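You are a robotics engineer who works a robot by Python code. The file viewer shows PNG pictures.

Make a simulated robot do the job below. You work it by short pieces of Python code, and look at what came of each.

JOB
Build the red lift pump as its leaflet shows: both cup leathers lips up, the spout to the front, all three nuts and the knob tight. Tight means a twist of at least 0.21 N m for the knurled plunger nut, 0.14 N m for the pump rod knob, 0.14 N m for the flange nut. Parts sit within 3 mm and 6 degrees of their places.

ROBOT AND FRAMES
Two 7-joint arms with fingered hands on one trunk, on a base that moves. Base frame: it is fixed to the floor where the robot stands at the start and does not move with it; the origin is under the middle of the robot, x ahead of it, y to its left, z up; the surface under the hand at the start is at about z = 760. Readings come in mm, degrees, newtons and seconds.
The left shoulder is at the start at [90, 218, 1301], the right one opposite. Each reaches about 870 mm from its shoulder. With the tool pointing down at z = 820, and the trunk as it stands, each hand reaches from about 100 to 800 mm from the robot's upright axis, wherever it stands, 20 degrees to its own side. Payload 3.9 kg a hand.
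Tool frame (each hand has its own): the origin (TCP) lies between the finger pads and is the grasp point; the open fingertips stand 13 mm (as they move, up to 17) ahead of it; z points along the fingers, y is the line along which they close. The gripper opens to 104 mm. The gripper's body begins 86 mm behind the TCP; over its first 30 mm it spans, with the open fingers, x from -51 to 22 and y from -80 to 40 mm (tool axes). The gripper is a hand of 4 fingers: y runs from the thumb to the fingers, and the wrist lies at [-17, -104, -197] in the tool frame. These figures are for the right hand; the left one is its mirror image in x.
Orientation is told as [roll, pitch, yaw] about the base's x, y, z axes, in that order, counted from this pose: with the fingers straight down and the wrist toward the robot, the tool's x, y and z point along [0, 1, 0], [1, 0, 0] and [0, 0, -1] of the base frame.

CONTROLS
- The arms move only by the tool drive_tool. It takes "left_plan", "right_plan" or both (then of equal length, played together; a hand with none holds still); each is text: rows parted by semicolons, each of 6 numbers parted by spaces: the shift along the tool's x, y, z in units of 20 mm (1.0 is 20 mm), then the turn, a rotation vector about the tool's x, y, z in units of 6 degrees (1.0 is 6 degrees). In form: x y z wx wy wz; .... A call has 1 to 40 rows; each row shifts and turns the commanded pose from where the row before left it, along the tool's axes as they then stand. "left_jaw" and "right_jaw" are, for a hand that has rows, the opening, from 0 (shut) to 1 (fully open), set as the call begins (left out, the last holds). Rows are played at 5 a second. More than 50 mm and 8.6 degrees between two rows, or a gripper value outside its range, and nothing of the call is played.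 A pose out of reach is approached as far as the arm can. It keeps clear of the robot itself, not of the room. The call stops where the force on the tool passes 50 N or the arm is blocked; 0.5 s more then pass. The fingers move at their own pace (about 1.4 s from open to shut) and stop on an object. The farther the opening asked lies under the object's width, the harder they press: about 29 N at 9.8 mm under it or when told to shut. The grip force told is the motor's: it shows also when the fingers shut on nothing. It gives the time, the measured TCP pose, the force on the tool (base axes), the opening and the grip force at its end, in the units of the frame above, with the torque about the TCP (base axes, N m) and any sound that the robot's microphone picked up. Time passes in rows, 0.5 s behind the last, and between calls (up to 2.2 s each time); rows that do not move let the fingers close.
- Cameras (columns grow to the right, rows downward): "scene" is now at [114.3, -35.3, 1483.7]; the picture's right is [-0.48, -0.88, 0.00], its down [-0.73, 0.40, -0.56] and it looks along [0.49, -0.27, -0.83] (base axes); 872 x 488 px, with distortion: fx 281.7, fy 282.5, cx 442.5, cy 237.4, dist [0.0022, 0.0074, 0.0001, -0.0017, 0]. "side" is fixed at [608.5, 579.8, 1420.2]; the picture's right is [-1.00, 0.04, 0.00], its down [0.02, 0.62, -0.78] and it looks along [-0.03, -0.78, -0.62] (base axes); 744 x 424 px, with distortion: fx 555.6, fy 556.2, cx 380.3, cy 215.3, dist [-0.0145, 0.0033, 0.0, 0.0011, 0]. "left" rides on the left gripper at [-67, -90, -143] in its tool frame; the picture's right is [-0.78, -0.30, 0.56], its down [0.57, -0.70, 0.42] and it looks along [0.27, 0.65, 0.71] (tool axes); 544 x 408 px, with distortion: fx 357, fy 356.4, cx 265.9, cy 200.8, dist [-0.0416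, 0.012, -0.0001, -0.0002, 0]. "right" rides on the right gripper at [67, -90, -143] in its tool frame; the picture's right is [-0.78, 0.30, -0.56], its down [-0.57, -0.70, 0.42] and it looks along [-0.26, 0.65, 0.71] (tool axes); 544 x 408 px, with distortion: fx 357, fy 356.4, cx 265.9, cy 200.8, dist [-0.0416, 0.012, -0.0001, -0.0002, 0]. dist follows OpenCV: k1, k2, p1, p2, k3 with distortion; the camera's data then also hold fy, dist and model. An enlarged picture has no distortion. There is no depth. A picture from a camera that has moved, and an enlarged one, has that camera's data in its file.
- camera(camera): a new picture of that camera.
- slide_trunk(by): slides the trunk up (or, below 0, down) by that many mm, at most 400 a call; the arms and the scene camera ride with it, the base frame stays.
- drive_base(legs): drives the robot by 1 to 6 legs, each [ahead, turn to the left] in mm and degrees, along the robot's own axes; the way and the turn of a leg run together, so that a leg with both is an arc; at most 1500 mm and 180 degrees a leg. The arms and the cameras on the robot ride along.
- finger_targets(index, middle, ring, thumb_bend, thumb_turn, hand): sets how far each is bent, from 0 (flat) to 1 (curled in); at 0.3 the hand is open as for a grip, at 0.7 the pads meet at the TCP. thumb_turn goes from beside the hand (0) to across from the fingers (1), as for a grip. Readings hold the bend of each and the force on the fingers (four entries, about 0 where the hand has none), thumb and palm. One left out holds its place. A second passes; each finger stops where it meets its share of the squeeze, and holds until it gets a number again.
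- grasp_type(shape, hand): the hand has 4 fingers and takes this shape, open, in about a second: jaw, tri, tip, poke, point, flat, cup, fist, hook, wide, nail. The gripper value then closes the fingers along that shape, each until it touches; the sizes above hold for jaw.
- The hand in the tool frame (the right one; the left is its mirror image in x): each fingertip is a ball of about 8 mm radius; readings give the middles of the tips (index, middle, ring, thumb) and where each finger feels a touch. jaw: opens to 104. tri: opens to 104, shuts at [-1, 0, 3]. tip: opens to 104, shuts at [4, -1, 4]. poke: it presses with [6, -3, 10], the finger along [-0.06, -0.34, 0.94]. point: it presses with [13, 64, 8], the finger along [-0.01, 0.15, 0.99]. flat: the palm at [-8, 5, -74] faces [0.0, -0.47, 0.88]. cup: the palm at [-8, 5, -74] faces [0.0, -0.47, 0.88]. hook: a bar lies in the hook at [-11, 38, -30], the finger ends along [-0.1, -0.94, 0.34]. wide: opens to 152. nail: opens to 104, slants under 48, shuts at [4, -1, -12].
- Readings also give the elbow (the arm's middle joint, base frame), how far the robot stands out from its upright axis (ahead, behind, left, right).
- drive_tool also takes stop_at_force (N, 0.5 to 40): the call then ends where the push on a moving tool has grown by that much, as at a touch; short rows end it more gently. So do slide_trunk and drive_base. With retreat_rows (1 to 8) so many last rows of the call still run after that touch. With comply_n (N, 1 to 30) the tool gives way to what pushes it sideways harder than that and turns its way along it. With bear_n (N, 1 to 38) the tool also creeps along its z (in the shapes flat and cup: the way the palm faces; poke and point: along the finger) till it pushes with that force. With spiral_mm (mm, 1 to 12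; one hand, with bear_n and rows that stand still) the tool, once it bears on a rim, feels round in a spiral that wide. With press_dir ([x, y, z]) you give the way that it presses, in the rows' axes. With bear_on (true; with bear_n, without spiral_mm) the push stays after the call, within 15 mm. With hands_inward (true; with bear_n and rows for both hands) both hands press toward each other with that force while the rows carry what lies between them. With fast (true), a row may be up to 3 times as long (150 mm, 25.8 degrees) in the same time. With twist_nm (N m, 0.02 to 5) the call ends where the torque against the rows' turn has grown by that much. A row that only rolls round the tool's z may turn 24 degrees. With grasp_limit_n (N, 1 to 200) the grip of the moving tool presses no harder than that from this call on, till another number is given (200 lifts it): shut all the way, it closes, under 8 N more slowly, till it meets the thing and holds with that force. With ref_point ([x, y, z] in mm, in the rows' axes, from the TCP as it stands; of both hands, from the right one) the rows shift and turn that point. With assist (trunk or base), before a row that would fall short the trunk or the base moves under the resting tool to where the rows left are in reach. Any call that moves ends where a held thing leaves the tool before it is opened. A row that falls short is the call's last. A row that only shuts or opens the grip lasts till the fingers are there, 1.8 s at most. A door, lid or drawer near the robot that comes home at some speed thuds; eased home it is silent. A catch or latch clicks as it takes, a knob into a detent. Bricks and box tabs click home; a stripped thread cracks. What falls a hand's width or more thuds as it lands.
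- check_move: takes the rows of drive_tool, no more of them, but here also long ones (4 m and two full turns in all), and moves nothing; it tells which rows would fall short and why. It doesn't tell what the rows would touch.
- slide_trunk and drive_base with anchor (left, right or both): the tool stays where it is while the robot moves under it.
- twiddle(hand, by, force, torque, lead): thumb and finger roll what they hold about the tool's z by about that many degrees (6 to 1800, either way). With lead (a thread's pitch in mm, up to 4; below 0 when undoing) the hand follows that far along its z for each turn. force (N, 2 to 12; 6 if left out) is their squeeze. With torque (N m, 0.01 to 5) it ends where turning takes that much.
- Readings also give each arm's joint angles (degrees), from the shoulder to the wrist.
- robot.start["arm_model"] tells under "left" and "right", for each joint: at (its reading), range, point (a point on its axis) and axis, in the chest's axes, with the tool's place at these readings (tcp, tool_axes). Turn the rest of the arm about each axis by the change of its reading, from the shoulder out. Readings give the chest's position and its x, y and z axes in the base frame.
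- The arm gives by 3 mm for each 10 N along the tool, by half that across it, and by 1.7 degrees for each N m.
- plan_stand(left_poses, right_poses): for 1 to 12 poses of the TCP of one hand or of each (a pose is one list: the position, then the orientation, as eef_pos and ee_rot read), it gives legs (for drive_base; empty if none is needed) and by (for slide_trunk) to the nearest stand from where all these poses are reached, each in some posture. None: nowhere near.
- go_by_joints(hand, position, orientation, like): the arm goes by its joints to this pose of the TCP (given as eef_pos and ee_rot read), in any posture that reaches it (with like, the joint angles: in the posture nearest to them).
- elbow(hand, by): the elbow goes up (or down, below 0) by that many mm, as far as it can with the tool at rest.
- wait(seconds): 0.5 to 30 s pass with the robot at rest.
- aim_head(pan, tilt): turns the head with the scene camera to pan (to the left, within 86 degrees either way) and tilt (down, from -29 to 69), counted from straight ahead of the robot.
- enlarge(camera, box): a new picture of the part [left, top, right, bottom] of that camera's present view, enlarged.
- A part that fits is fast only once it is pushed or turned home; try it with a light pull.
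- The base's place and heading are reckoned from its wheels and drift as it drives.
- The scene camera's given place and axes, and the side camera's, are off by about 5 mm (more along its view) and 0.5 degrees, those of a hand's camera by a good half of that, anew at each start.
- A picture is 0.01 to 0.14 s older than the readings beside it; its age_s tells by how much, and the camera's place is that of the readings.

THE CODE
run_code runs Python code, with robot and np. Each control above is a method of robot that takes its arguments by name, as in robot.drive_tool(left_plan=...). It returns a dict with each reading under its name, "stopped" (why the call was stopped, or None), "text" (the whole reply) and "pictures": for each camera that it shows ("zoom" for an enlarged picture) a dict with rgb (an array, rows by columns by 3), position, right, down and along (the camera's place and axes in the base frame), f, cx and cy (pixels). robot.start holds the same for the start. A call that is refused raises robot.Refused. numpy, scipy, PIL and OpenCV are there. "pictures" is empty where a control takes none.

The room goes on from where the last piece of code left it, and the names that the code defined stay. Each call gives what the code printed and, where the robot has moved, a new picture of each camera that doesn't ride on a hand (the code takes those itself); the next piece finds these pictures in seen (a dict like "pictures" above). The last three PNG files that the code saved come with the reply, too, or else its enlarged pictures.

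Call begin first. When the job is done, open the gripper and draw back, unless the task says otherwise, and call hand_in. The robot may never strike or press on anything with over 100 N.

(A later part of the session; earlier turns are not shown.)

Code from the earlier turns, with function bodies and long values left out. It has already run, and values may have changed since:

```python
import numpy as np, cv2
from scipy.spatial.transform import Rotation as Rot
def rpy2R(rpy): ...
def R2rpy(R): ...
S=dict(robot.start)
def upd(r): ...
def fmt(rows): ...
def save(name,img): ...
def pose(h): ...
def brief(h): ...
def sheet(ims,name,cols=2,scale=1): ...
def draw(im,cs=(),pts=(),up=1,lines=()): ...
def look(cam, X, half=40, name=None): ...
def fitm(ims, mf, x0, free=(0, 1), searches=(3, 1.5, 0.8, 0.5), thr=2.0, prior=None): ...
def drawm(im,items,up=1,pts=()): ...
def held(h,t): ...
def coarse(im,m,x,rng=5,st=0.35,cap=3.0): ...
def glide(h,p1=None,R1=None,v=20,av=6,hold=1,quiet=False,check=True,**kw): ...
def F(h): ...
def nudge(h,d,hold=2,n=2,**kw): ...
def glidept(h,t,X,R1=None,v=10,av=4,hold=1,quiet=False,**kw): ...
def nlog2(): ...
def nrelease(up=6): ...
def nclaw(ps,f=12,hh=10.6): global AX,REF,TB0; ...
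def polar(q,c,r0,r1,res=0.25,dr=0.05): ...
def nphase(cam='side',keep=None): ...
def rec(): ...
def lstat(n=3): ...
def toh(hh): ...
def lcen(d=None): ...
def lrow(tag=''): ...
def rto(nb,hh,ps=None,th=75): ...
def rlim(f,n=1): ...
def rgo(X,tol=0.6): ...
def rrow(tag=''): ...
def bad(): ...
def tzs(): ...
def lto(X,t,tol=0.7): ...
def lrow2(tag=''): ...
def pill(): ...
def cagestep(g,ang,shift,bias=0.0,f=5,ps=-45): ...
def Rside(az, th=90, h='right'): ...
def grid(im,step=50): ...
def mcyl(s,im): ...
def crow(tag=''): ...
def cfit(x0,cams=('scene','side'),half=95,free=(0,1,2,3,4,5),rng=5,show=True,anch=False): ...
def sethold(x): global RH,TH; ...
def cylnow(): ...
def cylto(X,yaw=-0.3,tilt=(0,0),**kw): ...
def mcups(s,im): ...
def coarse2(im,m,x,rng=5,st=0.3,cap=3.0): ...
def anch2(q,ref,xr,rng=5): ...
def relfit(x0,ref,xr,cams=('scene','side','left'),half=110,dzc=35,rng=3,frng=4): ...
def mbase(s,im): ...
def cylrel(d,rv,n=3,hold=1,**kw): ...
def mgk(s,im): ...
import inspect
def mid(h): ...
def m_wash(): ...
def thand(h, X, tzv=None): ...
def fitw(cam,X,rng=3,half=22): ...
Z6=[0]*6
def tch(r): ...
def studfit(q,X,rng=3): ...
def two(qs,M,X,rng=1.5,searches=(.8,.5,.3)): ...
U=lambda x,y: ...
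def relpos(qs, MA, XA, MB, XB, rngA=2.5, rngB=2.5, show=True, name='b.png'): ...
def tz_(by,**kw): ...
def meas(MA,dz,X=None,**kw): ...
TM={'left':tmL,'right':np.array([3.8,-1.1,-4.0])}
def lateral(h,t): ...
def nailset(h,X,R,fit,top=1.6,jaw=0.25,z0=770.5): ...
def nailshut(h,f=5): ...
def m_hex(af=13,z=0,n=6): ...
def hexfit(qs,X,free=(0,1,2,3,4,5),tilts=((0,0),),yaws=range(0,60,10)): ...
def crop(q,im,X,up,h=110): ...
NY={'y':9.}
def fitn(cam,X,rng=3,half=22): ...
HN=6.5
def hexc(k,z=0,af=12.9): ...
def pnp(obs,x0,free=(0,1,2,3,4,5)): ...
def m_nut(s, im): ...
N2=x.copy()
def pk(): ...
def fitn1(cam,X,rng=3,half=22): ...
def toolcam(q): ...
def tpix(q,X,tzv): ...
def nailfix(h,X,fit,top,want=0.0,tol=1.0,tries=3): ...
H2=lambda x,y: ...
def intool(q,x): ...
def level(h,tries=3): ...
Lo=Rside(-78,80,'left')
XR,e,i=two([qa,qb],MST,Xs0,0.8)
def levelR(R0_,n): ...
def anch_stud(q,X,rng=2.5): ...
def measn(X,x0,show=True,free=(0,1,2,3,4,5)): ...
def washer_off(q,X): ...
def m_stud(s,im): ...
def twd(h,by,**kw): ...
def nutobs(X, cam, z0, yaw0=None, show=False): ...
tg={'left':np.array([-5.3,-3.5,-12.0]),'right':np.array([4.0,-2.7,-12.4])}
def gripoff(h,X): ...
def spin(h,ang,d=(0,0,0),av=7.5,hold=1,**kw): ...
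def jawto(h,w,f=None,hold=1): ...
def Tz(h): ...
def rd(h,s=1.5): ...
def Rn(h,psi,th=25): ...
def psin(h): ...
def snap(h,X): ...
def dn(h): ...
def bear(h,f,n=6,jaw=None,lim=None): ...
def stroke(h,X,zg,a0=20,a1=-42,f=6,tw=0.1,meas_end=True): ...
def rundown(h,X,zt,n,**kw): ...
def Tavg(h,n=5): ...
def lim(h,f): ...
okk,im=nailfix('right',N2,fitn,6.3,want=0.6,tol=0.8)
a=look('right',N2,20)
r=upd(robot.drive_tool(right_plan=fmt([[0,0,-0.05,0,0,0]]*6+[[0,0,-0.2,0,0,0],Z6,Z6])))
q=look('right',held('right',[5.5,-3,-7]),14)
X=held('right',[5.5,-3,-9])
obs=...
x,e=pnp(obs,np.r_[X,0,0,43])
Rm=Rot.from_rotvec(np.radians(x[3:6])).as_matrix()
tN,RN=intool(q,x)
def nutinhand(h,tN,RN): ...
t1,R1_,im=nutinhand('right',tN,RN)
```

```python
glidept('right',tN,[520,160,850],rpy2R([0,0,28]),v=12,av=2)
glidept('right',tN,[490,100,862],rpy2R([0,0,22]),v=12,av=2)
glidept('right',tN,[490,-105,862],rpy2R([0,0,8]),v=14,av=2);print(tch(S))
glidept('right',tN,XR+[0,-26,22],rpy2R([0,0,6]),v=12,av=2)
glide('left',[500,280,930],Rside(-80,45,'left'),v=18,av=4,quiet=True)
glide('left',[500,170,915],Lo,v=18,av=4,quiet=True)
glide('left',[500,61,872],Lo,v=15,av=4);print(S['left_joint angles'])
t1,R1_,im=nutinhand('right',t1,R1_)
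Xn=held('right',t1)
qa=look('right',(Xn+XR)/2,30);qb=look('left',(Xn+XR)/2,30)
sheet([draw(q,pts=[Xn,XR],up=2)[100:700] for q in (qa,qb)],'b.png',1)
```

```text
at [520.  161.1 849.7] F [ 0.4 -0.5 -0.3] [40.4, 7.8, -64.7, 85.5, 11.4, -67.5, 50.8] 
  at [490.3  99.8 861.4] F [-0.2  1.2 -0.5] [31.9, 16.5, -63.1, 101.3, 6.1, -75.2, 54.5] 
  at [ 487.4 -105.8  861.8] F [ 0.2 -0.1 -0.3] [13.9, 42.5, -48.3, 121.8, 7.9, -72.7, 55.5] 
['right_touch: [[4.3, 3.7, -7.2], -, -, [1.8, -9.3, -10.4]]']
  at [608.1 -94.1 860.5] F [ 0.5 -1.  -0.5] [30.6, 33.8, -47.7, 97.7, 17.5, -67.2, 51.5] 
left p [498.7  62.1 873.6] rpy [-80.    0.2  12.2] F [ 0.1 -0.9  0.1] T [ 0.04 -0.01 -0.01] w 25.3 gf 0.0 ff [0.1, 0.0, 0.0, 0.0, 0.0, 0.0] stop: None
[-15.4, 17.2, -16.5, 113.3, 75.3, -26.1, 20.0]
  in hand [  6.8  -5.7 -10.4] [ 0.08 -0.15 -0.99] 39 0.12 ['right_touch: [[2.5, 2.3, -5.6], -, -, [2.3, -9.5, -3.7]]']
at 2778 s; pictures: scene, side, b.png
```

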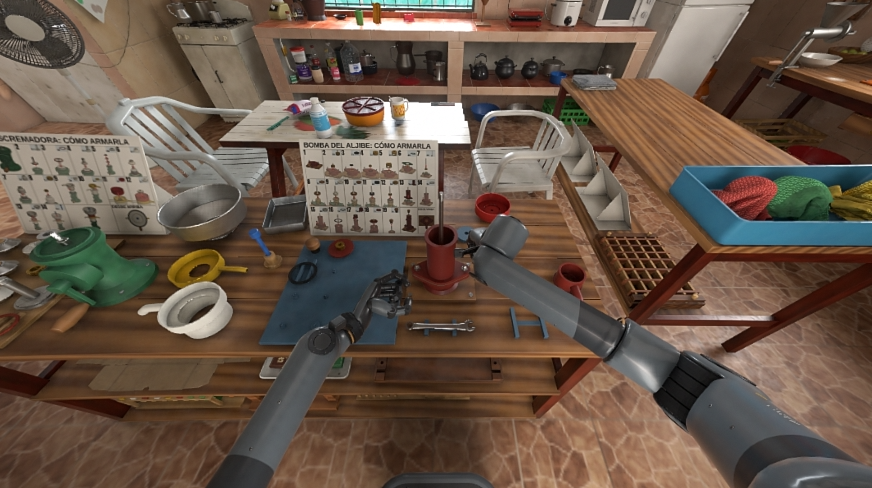

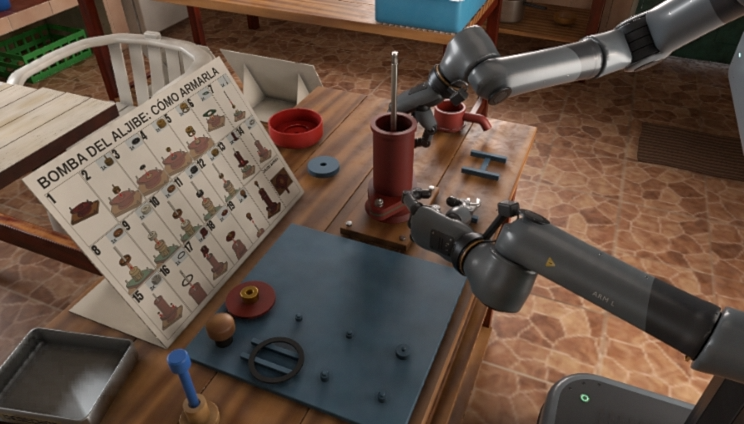

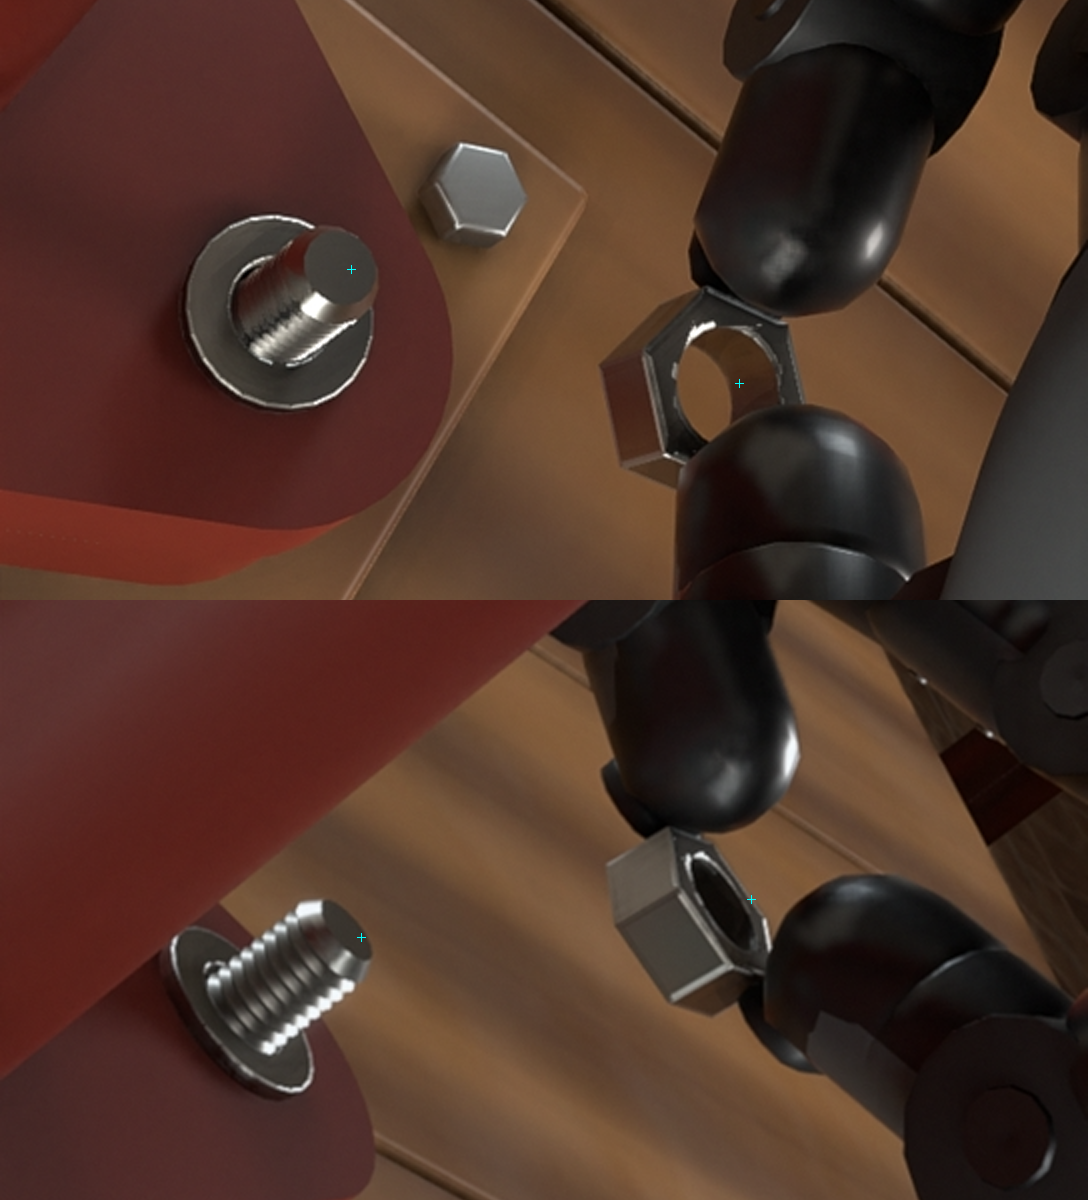

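```python
wo=np.array([0,0,-11.6])
A,Bq=anch_stud(qa,XR,3),anch_stud(qb,XR,3.5);print(A['fit'],Bq['fit']);print(washer_off(A,XR),washer_off(Bq,XR))
obs=[(A,hexc(0),U(708,288)),(A,hexc(1),U(645,351)),(A,hexc(2),U(666,455)),(A,hexc(5),U(786,323)),(A,hexc(1,-HN),U(600,367)),(A,hexc(2,-HN),U(620,466)),
(Bq,hexc(0),U(669,228)),(Bq,hexc(1),U(677,289)),(Bq,hexc(2),U(729,366)),(Bq,hexc(0,-HN),U(607,268)),(Bq,hexc(1,-HN),U(617,328)),(Bq,hexc(2,-HN),U(671,402)),(Bq,hexc(3,-HN),U(711,414))]
x,e=pnp(obs,np.r_[Xn,0,0,20]);print(x[:3]-XR,x[3:],e)
m_nut.x=x
x,n,m=fitm([A,Bq],m_nut,x,free=(0,1,2,3,4,5),searches=(.5,.3));Rm=Rot.from_rotvec(np.radians(x[3:6])).as_matrix();print(x[:3]-XR,x[3:],n,m,Rm[:,2])
sheet([drawm(q,[(m_nut,x),(m_stud,XR)],2)[100:700] for q in (A,Bq)],'b.png',1)
```

```text
(array([0. , 0.7, 0. ]), 82, 0.08) (array([-0.1,  1.8,  0. ]), 114, 0.08)
(array([  0.02,   0.01, -11.6 ]), 42, 0.04) (array([  0.26,   0.07, -11.6 ]), 46, 0.05)
[ -0.03 -24.84  19.72] [ 1.58 -6.7  16.82] 1.0813910829129374
[  0.12 -24.95  19.65] [ 2.95 -5.05 15.14] 119 0.09 [-0.08 -0.06  0.99]
at 2778 s; pictures: b.png
```

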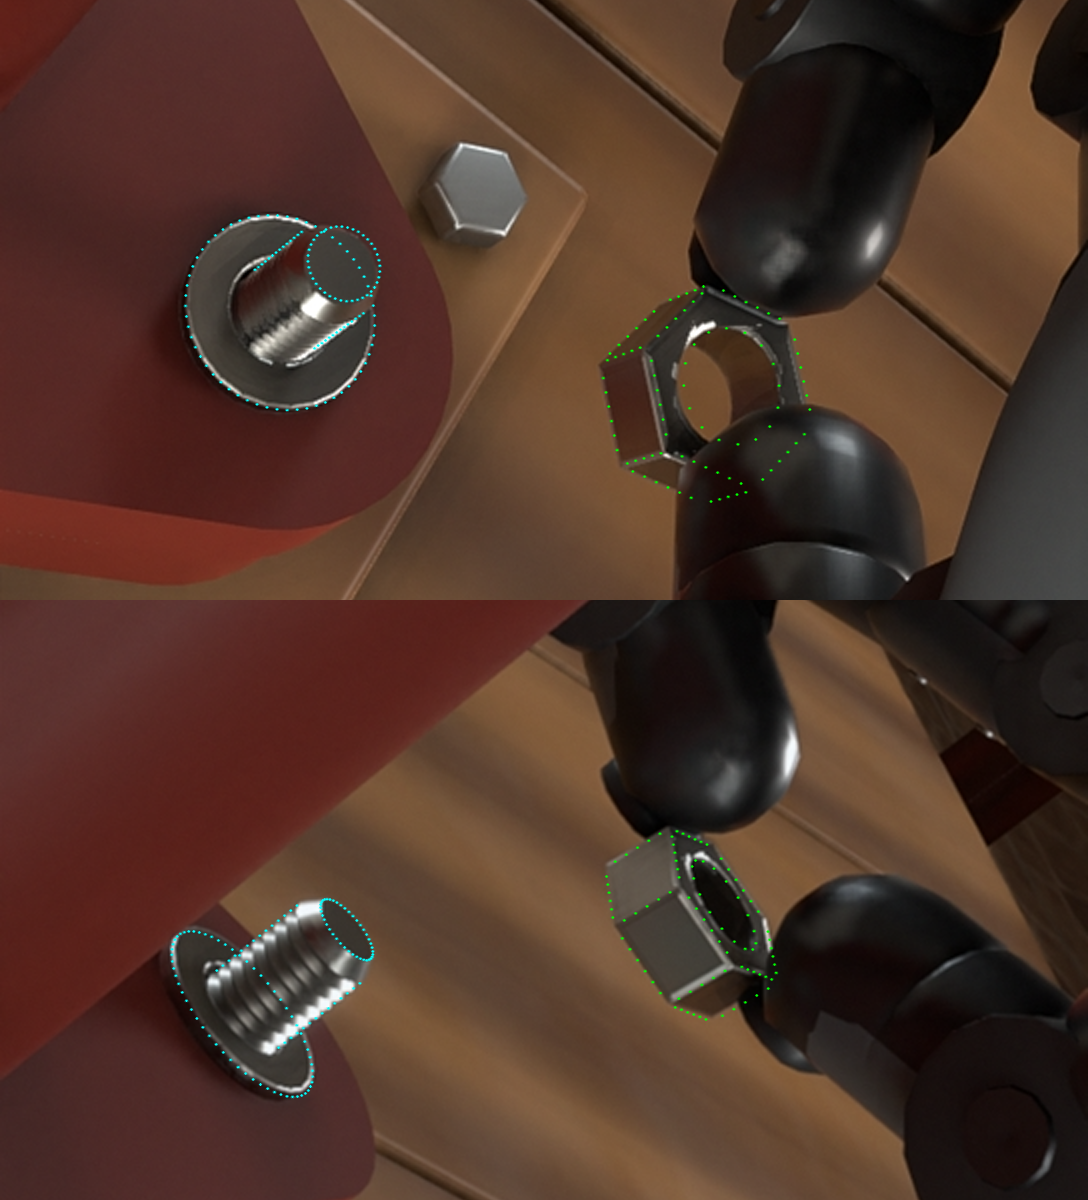

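```python
HOLD='right';wo=np.array([0.1,0,-11.5])
p,R=pose('right');t1=R.T@(x[:3]+(qa['position']-A['position'])-p)*0+R.T@(x[:3]-A['position']+qa['position']-qa['tcp']);print(t1)
R1=levelR(R,R.T@np.array([-0.09,-0.01,1])/1.004);print(R2rpy(R1))
d=XR+[0,0,10.5]-x[:3];p,R=pose('right')
glidept('right',t1,held('right',t1)+d,R1,v=5,av=1.2,stop_at_force=1.5)
x=measn(XR,np.r_[XR+[0,0,10.5],2,0,16]);print(tch(S))
```

```text
[ 6.77 -6.74 -8.95]
[0.18 5.37 6.1 ]
  at [603.8 -66.7 851.4] F [ 0.5  0.  -0.3] [34.2, 29.4, -49.1, 93.1, 20.8, -71.0, 50.8] 
  stud [(array([-0.2,  1.8,  0. ]), 114, 0.07), (array([-0.2,  1.3,  0. ]), 71, 0.09)] miss 0.12
  top [-0.4   0.85 10.26] bottom [-0.73  0.98  3.77] n [ 0.05 -0.02  1.  ] yaw 15.6 115 0.12
['right_touch: [[4.2, 3.7, -5.7], -, -, [3.4, -10.0, -5.0]]']
at 2780 s; pictures: scene, side, b.png
```

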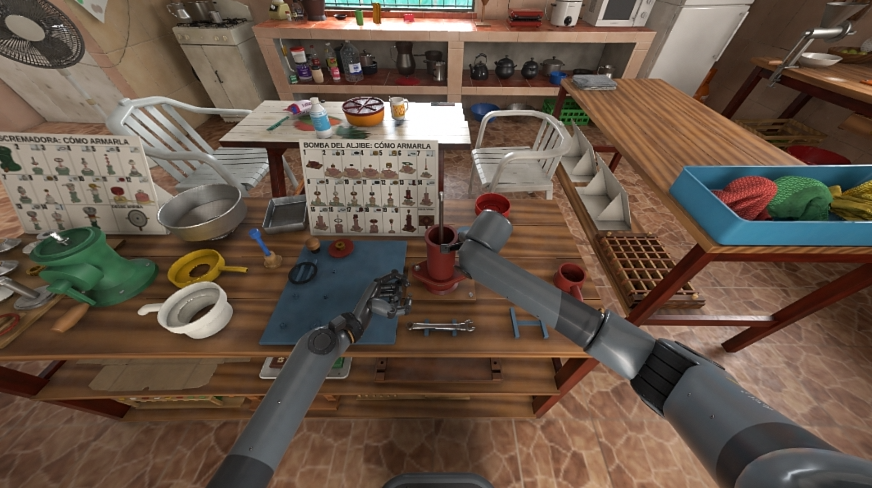

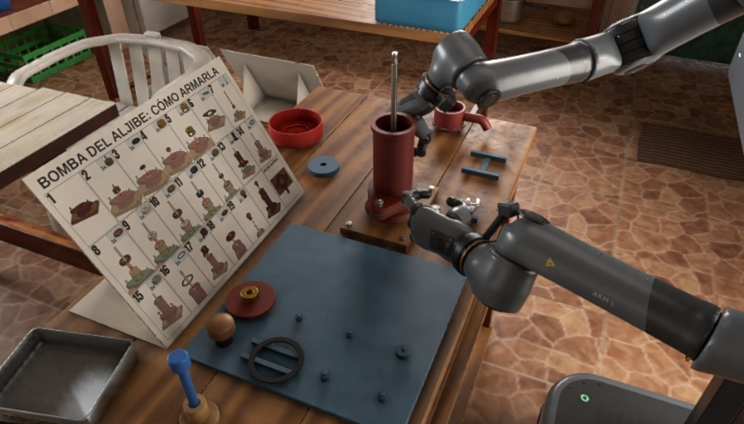

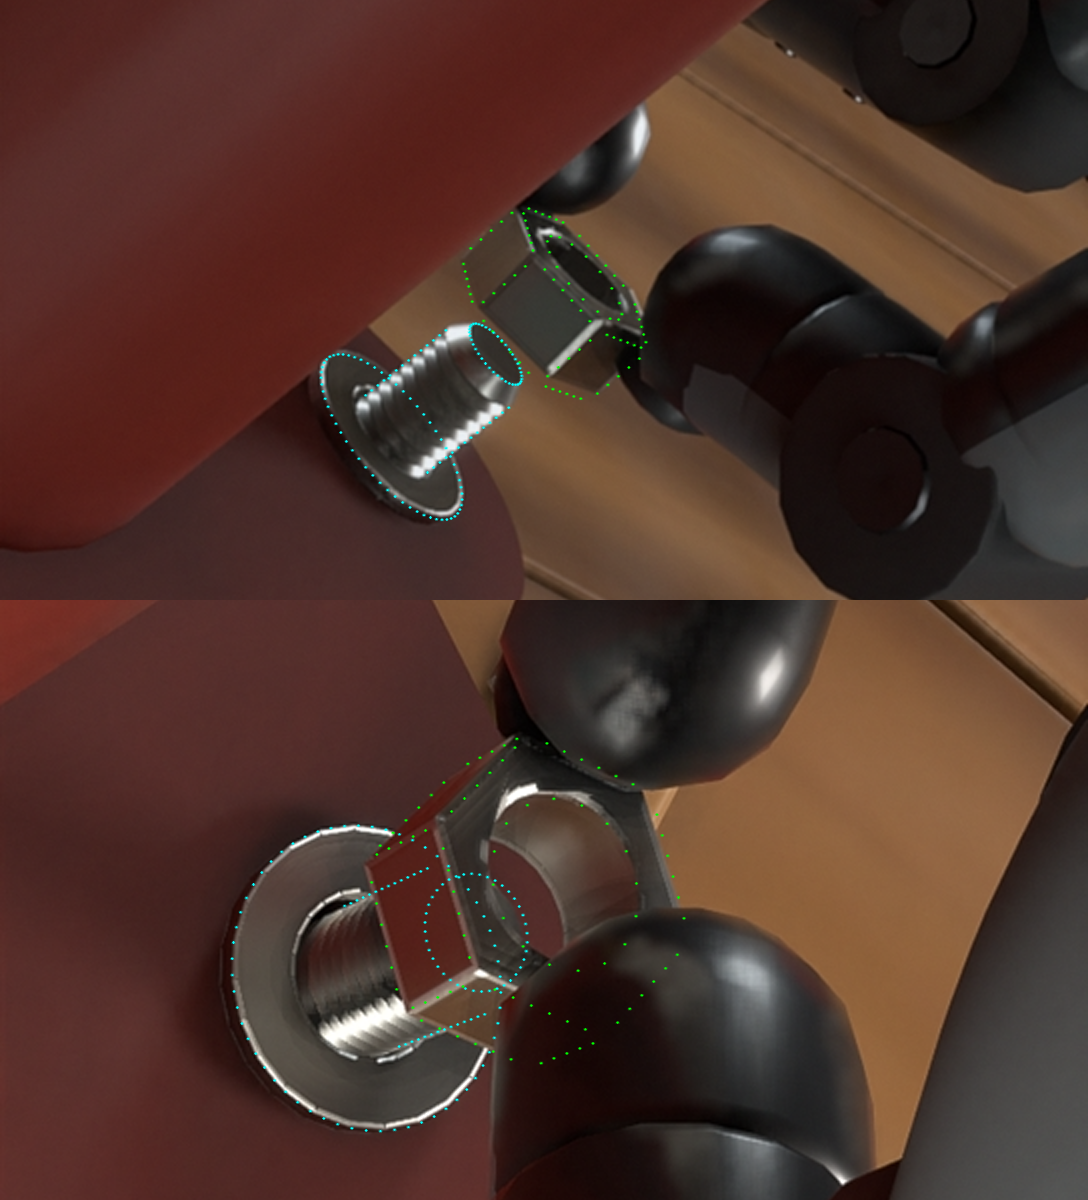

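```python
def bot(x): return x[:3]-HN*Rot.from_rotvec(np.radians(x[3:6])).as_matrix()[:,2]
b=bot(x)-XR;nudge('right',[-b[0]*.8,-b[1]*.8,0],n=1,hold=1);tz_(-2.5)
x=measn(XR,np.r_[XR+[0,0,7.8],x[3:6]])
for k in range(3):
    b=bot(x)-XR
    if np.hypot(b[0],b[1])<0.55: break
    nudge('right',[-b[0]*.7,-b[1]*.7,0],n=1,hold=1);x=measn(XR,np.r_[XR+[0,0,x[2]-XR[2]],x[3:6]])
print(tch(S))
```

```text
stud [(array([-0.5,  0.8,  0. ]), 91, 0.08), (array([0.4, 0.3, 0. ]), 81, 0.06)] miss 0.23
  top [0.52 0.01 7.75] bottom [-0.32  0.17  1.3 ] n [ 0.13 -0.03  0.99] yaw 16.8 127 0.07
['right_touch: [[3.6, 3.6, -4.9], -, -, [3.3, -10.5, -5.0]]']
at 2781 s; pictures: scene, side, b.png
```

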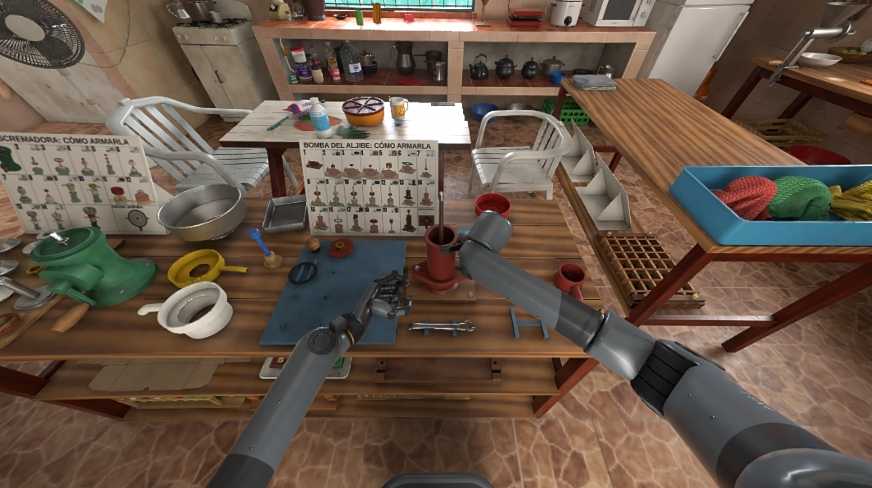

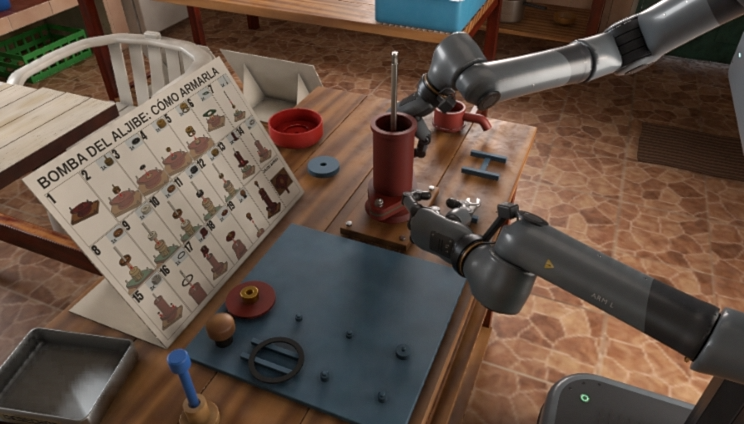

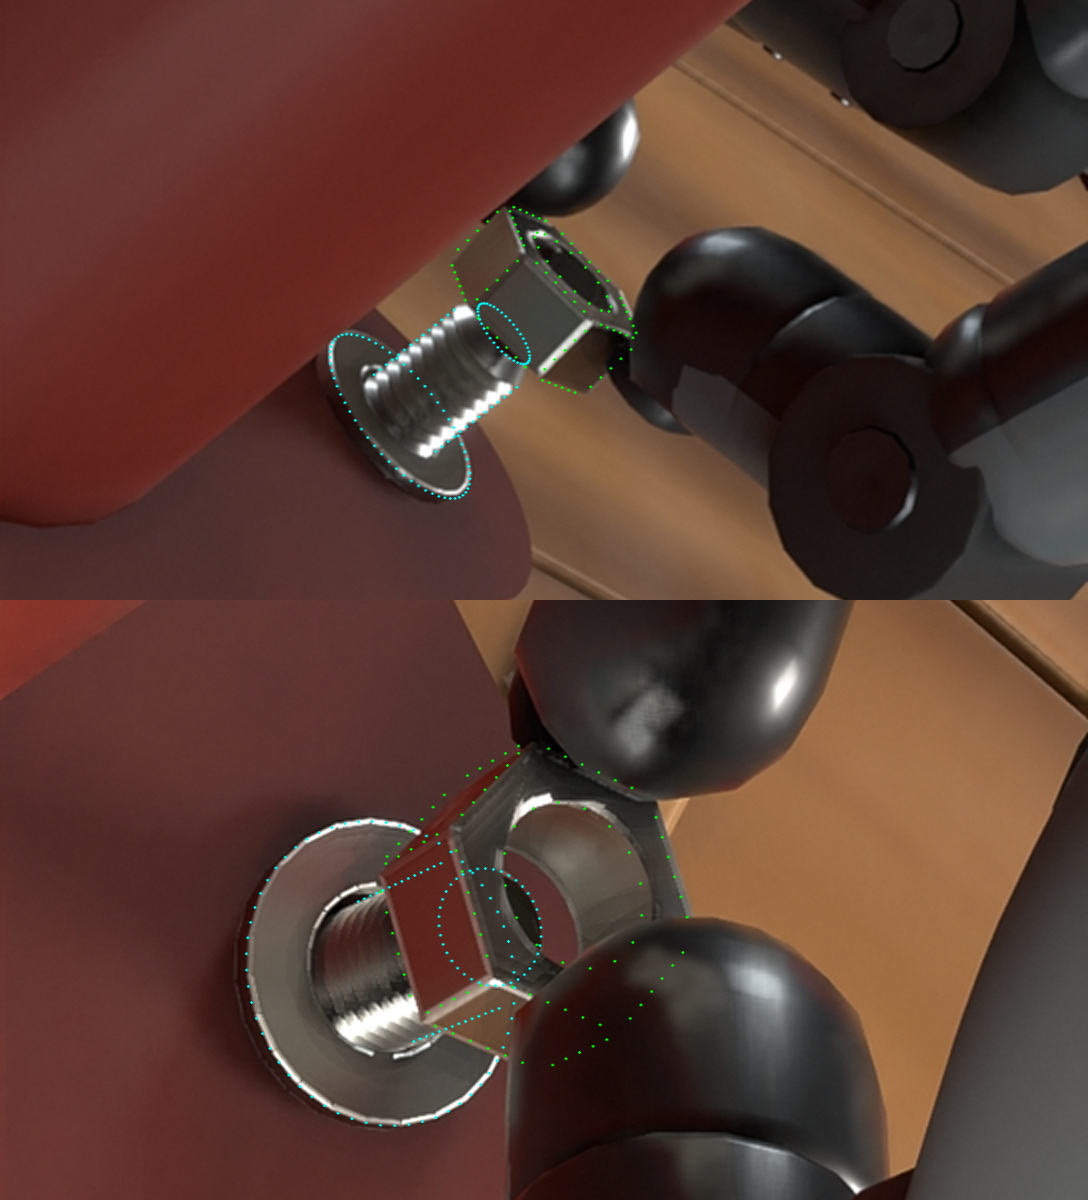

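```python
x[3:6]=[1.5,2.5,16]
for k in range(8):
    tz_(-1.3);upd(robot.wait(seconds=0.6));f=F('right');print('F',f.round(2),S['right_gripper_width'],S['right_finger forces'],tch(S))
    x=measn(XR,np.r_[x[:3]+[0,0,-1.1],1.5,2.5,x[5]])
    if f[2]>0.9 or x[2]-XR[2]<0: break
```

```text
F [ 0.24 -0.31 -0.44] 5.3 [4.4, 0.0, 0.1, 0.0, 4.3, 0.0] ['right_touch: [[4.4, 2.5, -4.7], -, -, [2.8, -10.3, -5.3]]']
  stud [(array([ 0.4, -0.9,  0. ]), 90, 0.1), (array([-0.1,  1.3,  0. ]), 80, 0.06)] miss 0.24
  top [0.31 0.17 6.79] bottom [-0.45  0.32  0.34] n [ 0.12 -0.02  0.99] yaw 15.8 123 0.1
F [-0.1   0.14 -0.02] 4.9 [4.4, 0.1, 0.0, 0.0, 4.3, 0.0] ['right_touch: [[3.9, 3.1, -5.3], -, -, [2.7, -10.5, -4.5]]']
  stud [(array([-3.,  3.,  0.]), 70, 0.12), (array([0.1, 0.4, 0. ]), 96, 0.07)] miss 0.01
  top [-0.66 -0.52  5.34] bottom [-0.95 -0.3  -1.15] n [ 0.04 -0.03  1.  ] yaw 16.2 124 0.09
F [-0.33 -0.24 -0.01] 4.9 [4.4, 0.0, 0.0, 0.0, 4.3, 0.1] ['right_touch: [[3.3, 3.3, -5.3], -, -, [3.0, -11.2, -4.4]]']
  stud [(array([0.4, 1. , 0. ]), 67, 0.13), (array([-0. ,  1.3,  0. ]), 100, 0.04)] miss 0.01
  top [-0.41 -0.44  4.09] bottom [-0.68 -0.19 -2.4 ] n [ 0.04 -0.04  1.  ] yaw 16.8 125 0.09
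F [-0.45  0.22  0.03] 5.2 [4.2, 0.0, 0.0, 0.0, 4.2, 0.0] ['right_touch: [[4.3, 3.1, -6.0], -, -, [1.8, -10.5, -3.8]]']
  stud [(array([-1.3,  1.6,  0. ]), 69, 0.12), (array([0.2, 0.4, 0. ]), 86, 0.07)] miss 0.23
  top [-0.06  0.07  2.94] bottom [-0.35  0.33 -3.55] n [ 0.04 -0.04  1.  ] yaw 13.7 122 0.09
F [-0.04 -0.03 -0.28] 5.2 [4.2, 0.0, 0.0, 0.0, 4.4, 0.0] ['right_touch: [[3.3, 2.9, -6.1], -, -, [1.8, -9.7, -4.5]]']
  stud [(array([-0. ,  1.2,  0. ]), 106, 0.08), (array([-0.8,  0.4,  0. ]), 78, 0.12)] miss 0.09
  top [-0.23  0.32  1.44] bottom [-0.55  0.48 -5.05] n [ 0.05 -0.03  1.  ] yaw 12.3 114 0.09
F [-1.03 -0.24 -1.23] 5.4 [3.6, 0.0, 0.0, 0.0, 4.7, 0.0] ['right_touch: [[3.0, 3.4, -5.5], -, -, [1.7, -9.6, -3.9]]']
  stud [(array([ 1.1, -1. ,  0. ]), 99, 0.09), (array([-0.2,  0.9,  0. ]), 90, 0.07)] miss 0.04
  top [ 0.21 -0.08 -0.56] bottom [-0.04 -0.1  -7.06] n [0.04 0.   1.  ] yaw 13.4 137 0.08
at 2789 s; pictures: scene, side, b.png
```

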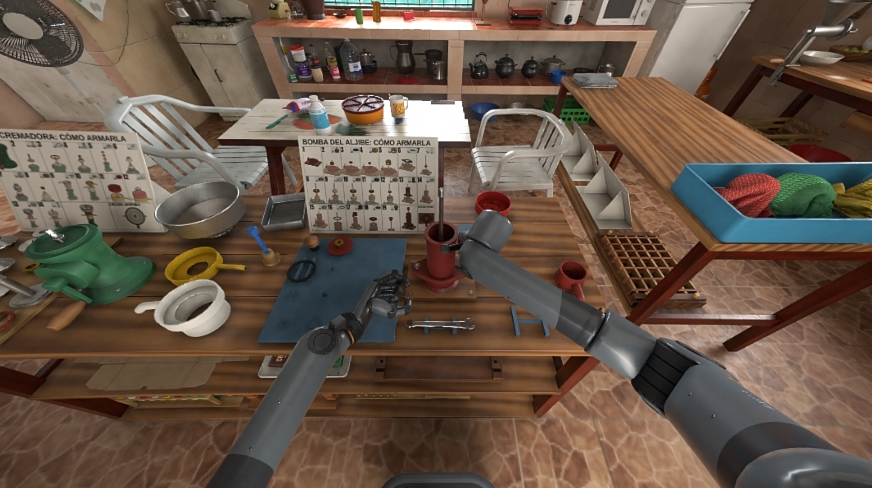

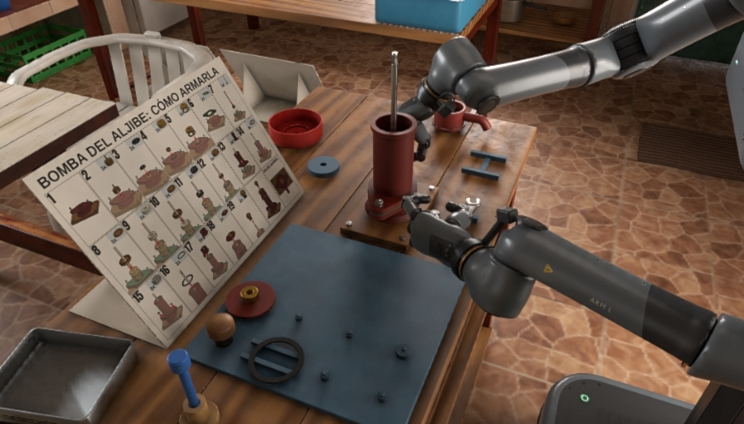

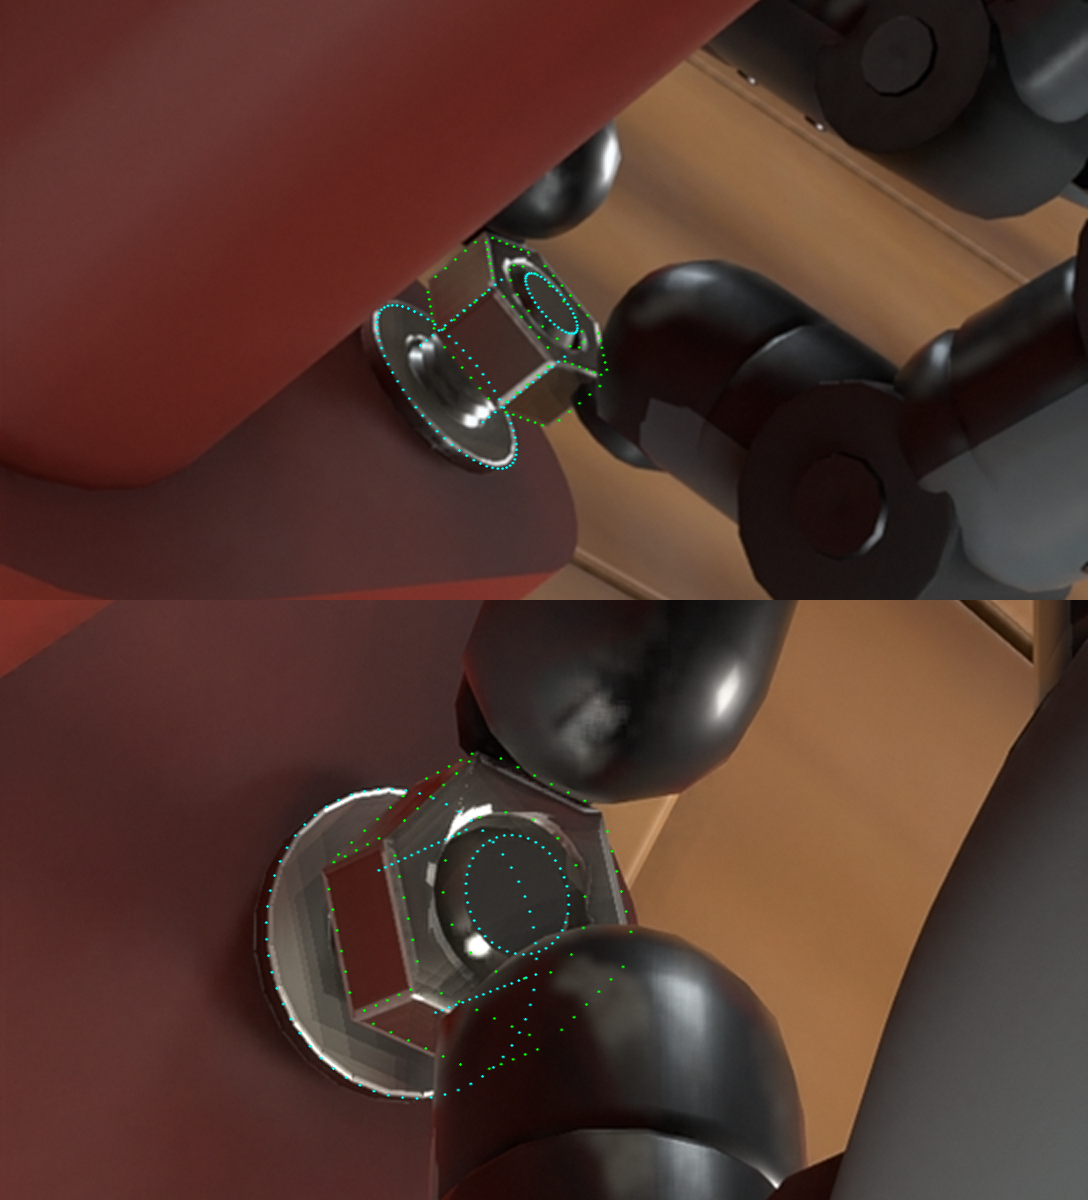

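```python
jawto('right',0.24,None,2)
glidept('right',tg['right'],XR+[0,0,-3.6],Rn('right',14,9),v=3,av=2,stop_at_force=3)
o,q=gripoff('right',XR);print(o,q['fit'])
s=stroke('right',XR,XR[2]-3.7,a0=14,a1=-20,meas_end=False);jawto('right',0.24,None,1)
x,im=nutobs(XR,'left',-0.6);zt=x[2]-XR[2]
zt,x,im,s=rundown('right',XR,zt,2,a0=41,a1=-21,meas_end=False)
sheet([im,look('right',XR,20)['rgb']],'a.png',2);print(S['right_joint angles'])
```

```text
at [605.9 -70.5 835.5] F [-0.7 -0.4 -0.3] [29.0, 31.4, -45.8, 96.0, 21.1, -62.7, 52.3] 
[ 0.71 -2.41 -4.33] (array([-0.4,  1. ,  0. ]), 95, 0.08)
off [ 0.6 -2.7 -4.4] w 5.2 5.1 ff 7.7 4.9 psi -20.2 F [3.3 0.2 2.1] Tz -0.002 z 836.0 
  nut top -0.5 yaw 43.4 0.72 (array([ 1.2, -0.7,  0. ]), 91, 0.08)
off [-0.2  0.3 -3.9] w 6.9 7.1 ff 6.2 5.0 psi -20.8 F [1.8 0.7 1.6] Tz -0.01 z 836.3 
  nut top -0.9 yaw 42.8 0.67 (array([ 1.3, -1.1,  0. ]), 86, 0.09)
off [ 0.7  0.8 -4.8] w 6.1 6.0 ff 7.5 3.8 psi -21.2 F [ 4.2 -0.   2.2] Tz 0.013 z 835.9 
  nut top -1.2 yaw 18.3 0.51 (array([ 1.7, -0.7,  0. ]), 69, 0.11)
  the nut did not follow
[27.0, 19.4, -45.2, 91.6, -1.8, -81.9, 84.7]
at 2817 s; pictures: scene, side, a.png
```

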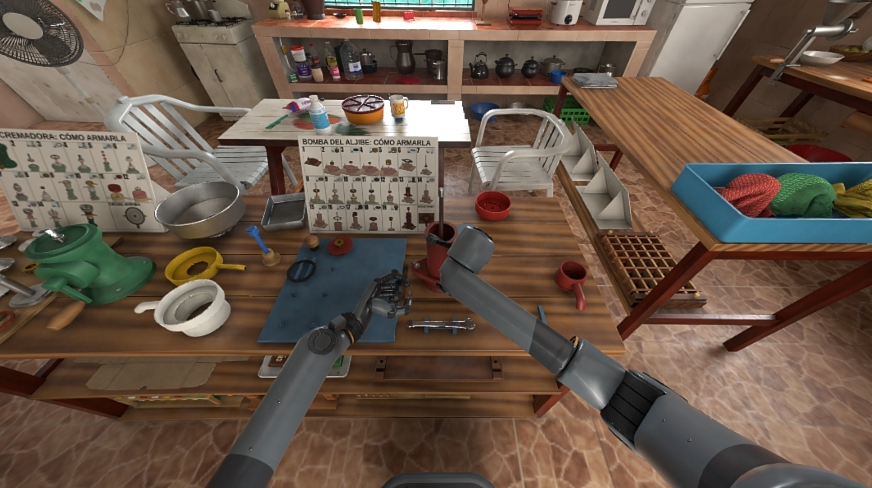

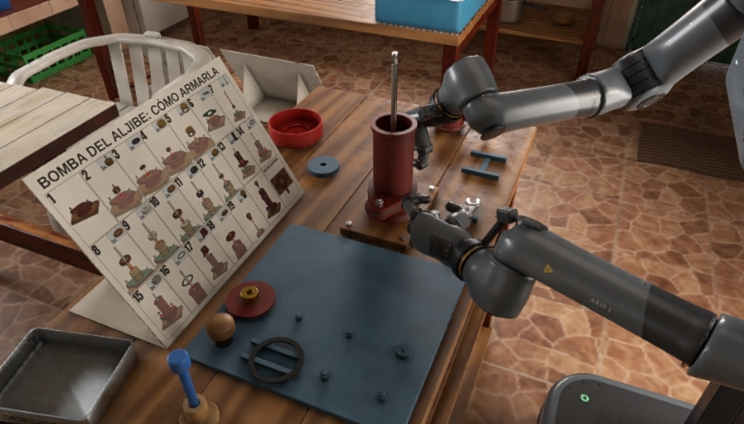

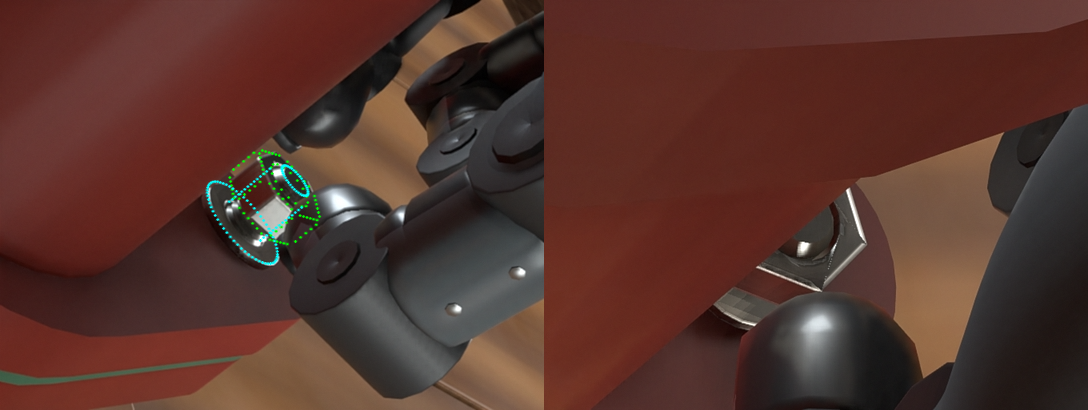

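```python
def rundownR(zt,n,a0=41,a1=-21):
    h='right';X=XR;last=None
    for k in range(n+1):
        jawto(h,0.24,None,1)
        r=spin(h,a0-psin(h),stop_at_force=4,av=8)
        if r.get('stopped'): print('return stopped');break
        x,im=nutobs(X,'left',zt-0.15);zt=x[2]-X[2]
        if k==n: break
        if last is not None and abs((x[5]-last+30)%60-30)>10: print('  the nut did not follow');break
        last=x[5]
        o,q=gripoff(h,X);dz=X[2]+zt-3.3-(held(h,tg[h])[2]*0.5+(X[2]+o[2])*0.5)
        if np.hypot(o[0],o[1])>3.5 or q['fit'][1]<55: print('  odd offset',o,q['fit']);o[:2]=0
        d=np.array([-o[0]*0.5,-o[1]*0.5,np.clip(dz*0.5,-1,1)])
        if np.linalg.norm(d)>0.4: nudge(h,d,n=1,hold=0)
        jawto(h,0.0,6,4);ff=S[h+'_finger forces'];w0=S[h+'_gripper_width']
        r=spin(h,a1-psin(h),av=6,twist_nm=0.1)
        print('off',o.round(1),'w',w0,S[h+'_gripper_width'],'ff',ff[0],ff[4],'psi',round(psin(h),1),'F',F(h).round(1),'Tz',round(Tz(h),3),'z',held(h,tg[h])[2].round(1),(r.get('stopped') or '')[:70])
    return zt,x,im
zt,x,im=rundownR(-1.0,10)
sheet([im,look('right',XR,20)['rgb']],'a.png',2);print(S['right_joint angles'])
```

```text
nut top -1.29 yaw 40.1 0.66 (array([ 1.2, -1.1,  0. ]), 80, 0.12)
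off [ 0.3 -0.1 -4.1] w 5.9 5.9 ff 6.4 3.8 psi -21.1 F [2.4 2.5 2.1] Tz -0.005 z 835.5 
  nut top -1.46 yaw 40.3 0.67 (array([ 1.2, -0.9,  0. ]), 85, 0.08)
off [-1.4  0.2 -3.4] w 7.0 6.9 ff 6.4 5.9 psi -20.9 F [0.2 0.2 1.1] Tz 0.041 z 834.3 
  nut top -1.48 yaw 44.0 0.71 (array([ 1. , -0.8,  0. ]), 91, 0.07)
off [ 0.5 -0.5 -5.6] w 4.6 4.1 ff 7.6 3.7 psi -21.0 F [2.4 0.5 0.5] Tz 0.043 z 835.8 
  nut top -1.58 yaw 47.3 0.64 (array([ 1.1, -0.9,  0. ]), 90, 0.07)
off [ 0.6 -0.2 -5.3] w 4.4 4.3 ff 8.1 4.2 psi -20.9 F [4.4 1.3 0.5] Tz 0.014 z 834.6 
  nut top -1.59 yaw 47.2 0.59 (array([ 1.3, -0.9,  0. ]), 89, 0.06)
off [-0.8 -0.3 -4. ] w 5.1 4.7 ff 7.2 5.2 psi -20.6 F [4.2 0.9 2.9] Tz 0.013 z 836.5 
  nut top -2.27 yaw 42.9 0.62 (array([ 1.2, -1.1,  0. ]), 91, 0.08)
off [ 0.3  0.2 -3.1] w 6.1 5.9 ff 7.2 5.0 psi -20.9 F [ 3.2 -0.   1.4] Tz 0.007 z 834.9 
  nut top -2.56 yaw 35.4 0.67 (array([ 1.1, -0.9,  0. ]), 92, 0.06)
off [ 0.8  0.2 -6. ] w 7.0 6.6 ff 7.3 4.4 psi -20.7 F [1.  0.3 2.1] Tz 0.005 z 834.6 
  nut top -2.53 yaw 43.0 0.66 (array([ 1.5, -1.3,  0. ]), 91, 0.06)
off [ 0.1 -0.5 -4.7] w 6.7 6.0 ff 7.2 4.5 psi -21.1 F [2.4 0.3 2.9] Tz 0.013 z 834.4 
  nut top -2.72 yaw 41.8 0.62 (array([ 1.3, -1. ,  0. ]), 90, 0.07)
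off [-0.  -0.3 -6. ] w 6.5 6.3 ff 7.2 4.3 psi -21.0 F [2.1 2.5 1.5] Tz 0.003 z 833.9 
  nut top -2.84 yaw 41.6 0.68 (array([ 1.3, -0.9,  0. ]), 87, 0.07)
off [-0.4 -0.3 -5.5] w 6.3 6.0 ff 6.4 3.8 psi -21.2 F [2.4 0.5 3.6] Tz 0.033 z 833.9 
  nut top -3.46 yaw 46.5 0.64 (array([ 1.2, -0.7,  0. ]), 89, 0.05)
[37.6, 40.0, -51.3, 93.1, 50.3, -50.9, 21.8]
at 2908 s; pictures: scene, side, a.png
```

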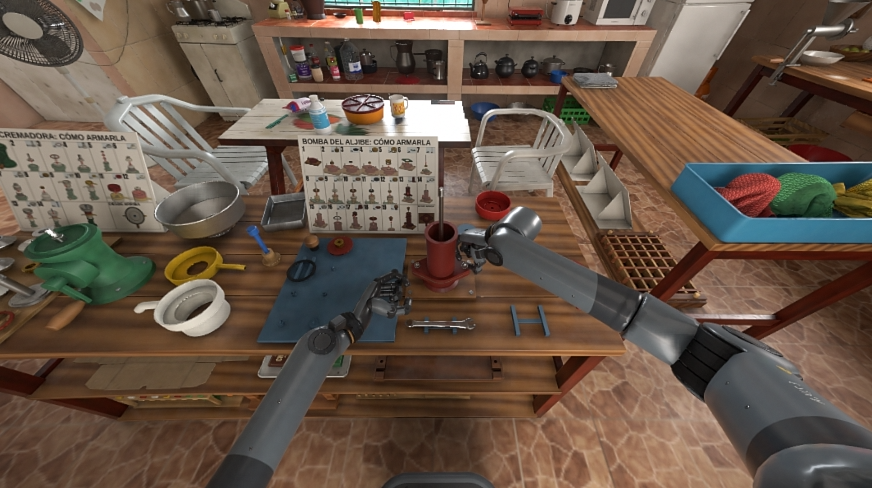

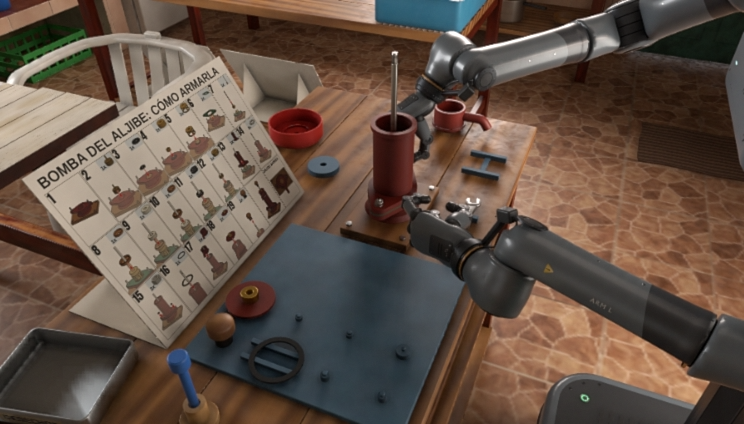

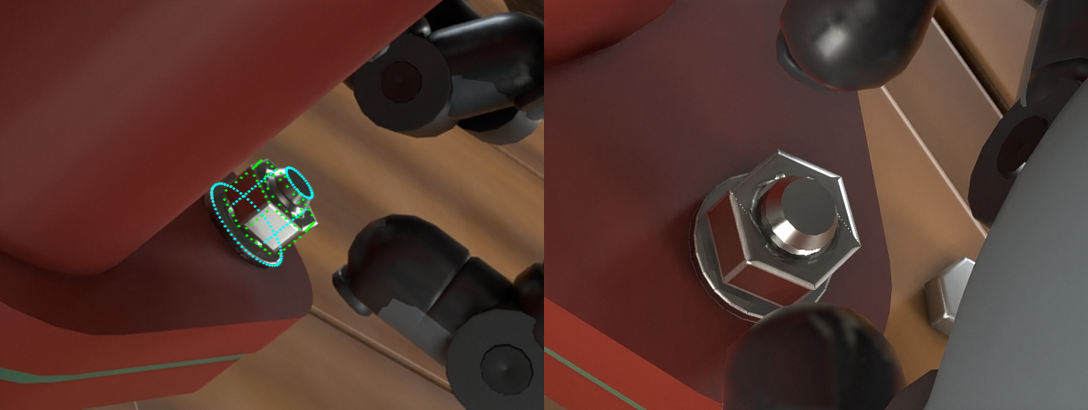

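```python
src=inspect.getsource(rundownR).replace("nutobs(X,'left',zt-0.15)","nutobs(X,'right',zt-0.15)").replace('>10','>8');exec(src)
zt,x,im=rundownR(-3.2,12)
x2,im2=nutobs(XR,'left',zt)
sheet([im,im2],'a.png',2);print(S['right_joint angles'])
```

```text
nut top -3.99 yaw 35.5 0.73 (array([0.2, 0.6, 0. ]), 98, 0.07)
off [-0.5 -0.2 -5.6] w 6.5 6.0 ff 7.2 4.3 psi -20.6 F [3.5 1.3 3.1] Tz -0.01 z 832.9 
  nut top -4.1 yaw 42.8 0.66 (array([0.3, 0.3, 0. ]), 96, 0.08)
off [ 0.8 -0.5 -7.3] w 7.3 7.2 ff 6.6 4.6 psi -21.3 F [1.7 2.4 2.5] Tz -0.02 z 832.2 
  nut top -4.17 yaw 40.9 0.66 (array([-0.3, -0.4,  0. ]), 105, 0.07)
off [-0.2 -0.1 -6. ] w 7.0 6.6 ff 6.3 4.0 psi -20.8 F [1.5 1.1 2.4] Tz -0.011 z 832.8 
  nut top -4.42 yaw 34.8 0.72 (array([ 0.9, -0.7,  0. ]), 103, 0.07)
off [-1.2 -0.4 -6.3] w 6.3 6.7 ff 6.1 4.4 psi -21.3 F [1.6 1.7 2.7] Tz -0.0 z 832.9 
  nut top -4.62 yaw 35.9 0.7 (array([0.7, 0.6, 0. ]), 100, 0.07)
off [ 0.2 -0.  -7.1] w 5.9 6.8 ff 6.8 5.8 psi -20.7 F [3.4 0.7 2.4] Tz -0.011 z 830.7 
  nut top -4.83 yaw 35.3 0.72 (array([-0.2, -0.4,  0. ]), 97, 0.06)
off [ 0.7 -0.  -8.3] w 6.9 7.0 ff 7.2 4.3 psi -21.1 F [1.9 0.3 1.2] Tz 0.001 z 832.0 
  nut top -5.32 yaw 35.0 0.71 (array([-0.3, -0.3,  0. ]), 86, 0.08)
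off [ 0.6 -0.  -7.9] w 5.3 5.0 ff 6.9 5.3 psi -21.3 F [3.6 0.2 2.8] Tz 0.01 z 832.7 
  nut top -5.55 yaw 34.5 0.67 (array([-0.6, -0. ,  0. ]), 100, 0.06)
off [-0.3  1.  -8.6] w 6.7 6.4 ff 6.0 4.8 psi -21.3 F [1.9 1.5 3.7] Tz 0.031 z 832.4 
  nut top -5.67 yaw 36.3 0.68 (array([-0.5, -0.2,  0. ]), 104, 0.06)
off [-1.2 -0.1 -8.1] w 5.6 5.6 ff 7.5 4.5 psi -20.8 F [3.  1.4 2.8] Tz 0.017 z 831.7 
  nut top -5.91 yaw 39.8 0.66 (array([ 1.4, -0.6,  0. ]), 99, 0.06)
off [ 0.6 -0.6 -8. ] w 6.9 6.9 ff 6.0 4.1 psi -21.0 F [ 2.6 -0.4  3.2] Tz 0.074 z 830.8 
  nut top -6.0 yaw 39.8 0.71 (array([-0.2, -0.9,  0. ]), 105, 0.06)
off [-0.1  0.6 -9.2] w 5.8 5.1 ff 7.5 5.3 psi -21.1 F [ 1.8 -1.7  0.8] Tz 0.019 z 832.0 
  nut top -6.11 yaw 13.1 0.72 (array([-0. , -0.5,  0. ]), 106, 0.06)
  the nut did not follow
  nut top -5.85 yaw 16.8 0.73 (array([ 1.3, -1.1,  0. ]), 95, 0.07)
[39.2, 41.5, -54.6, 93.1, 50.1, -48.6, 24.1]
at 3007 s; pictures: scene, side, a.png
```

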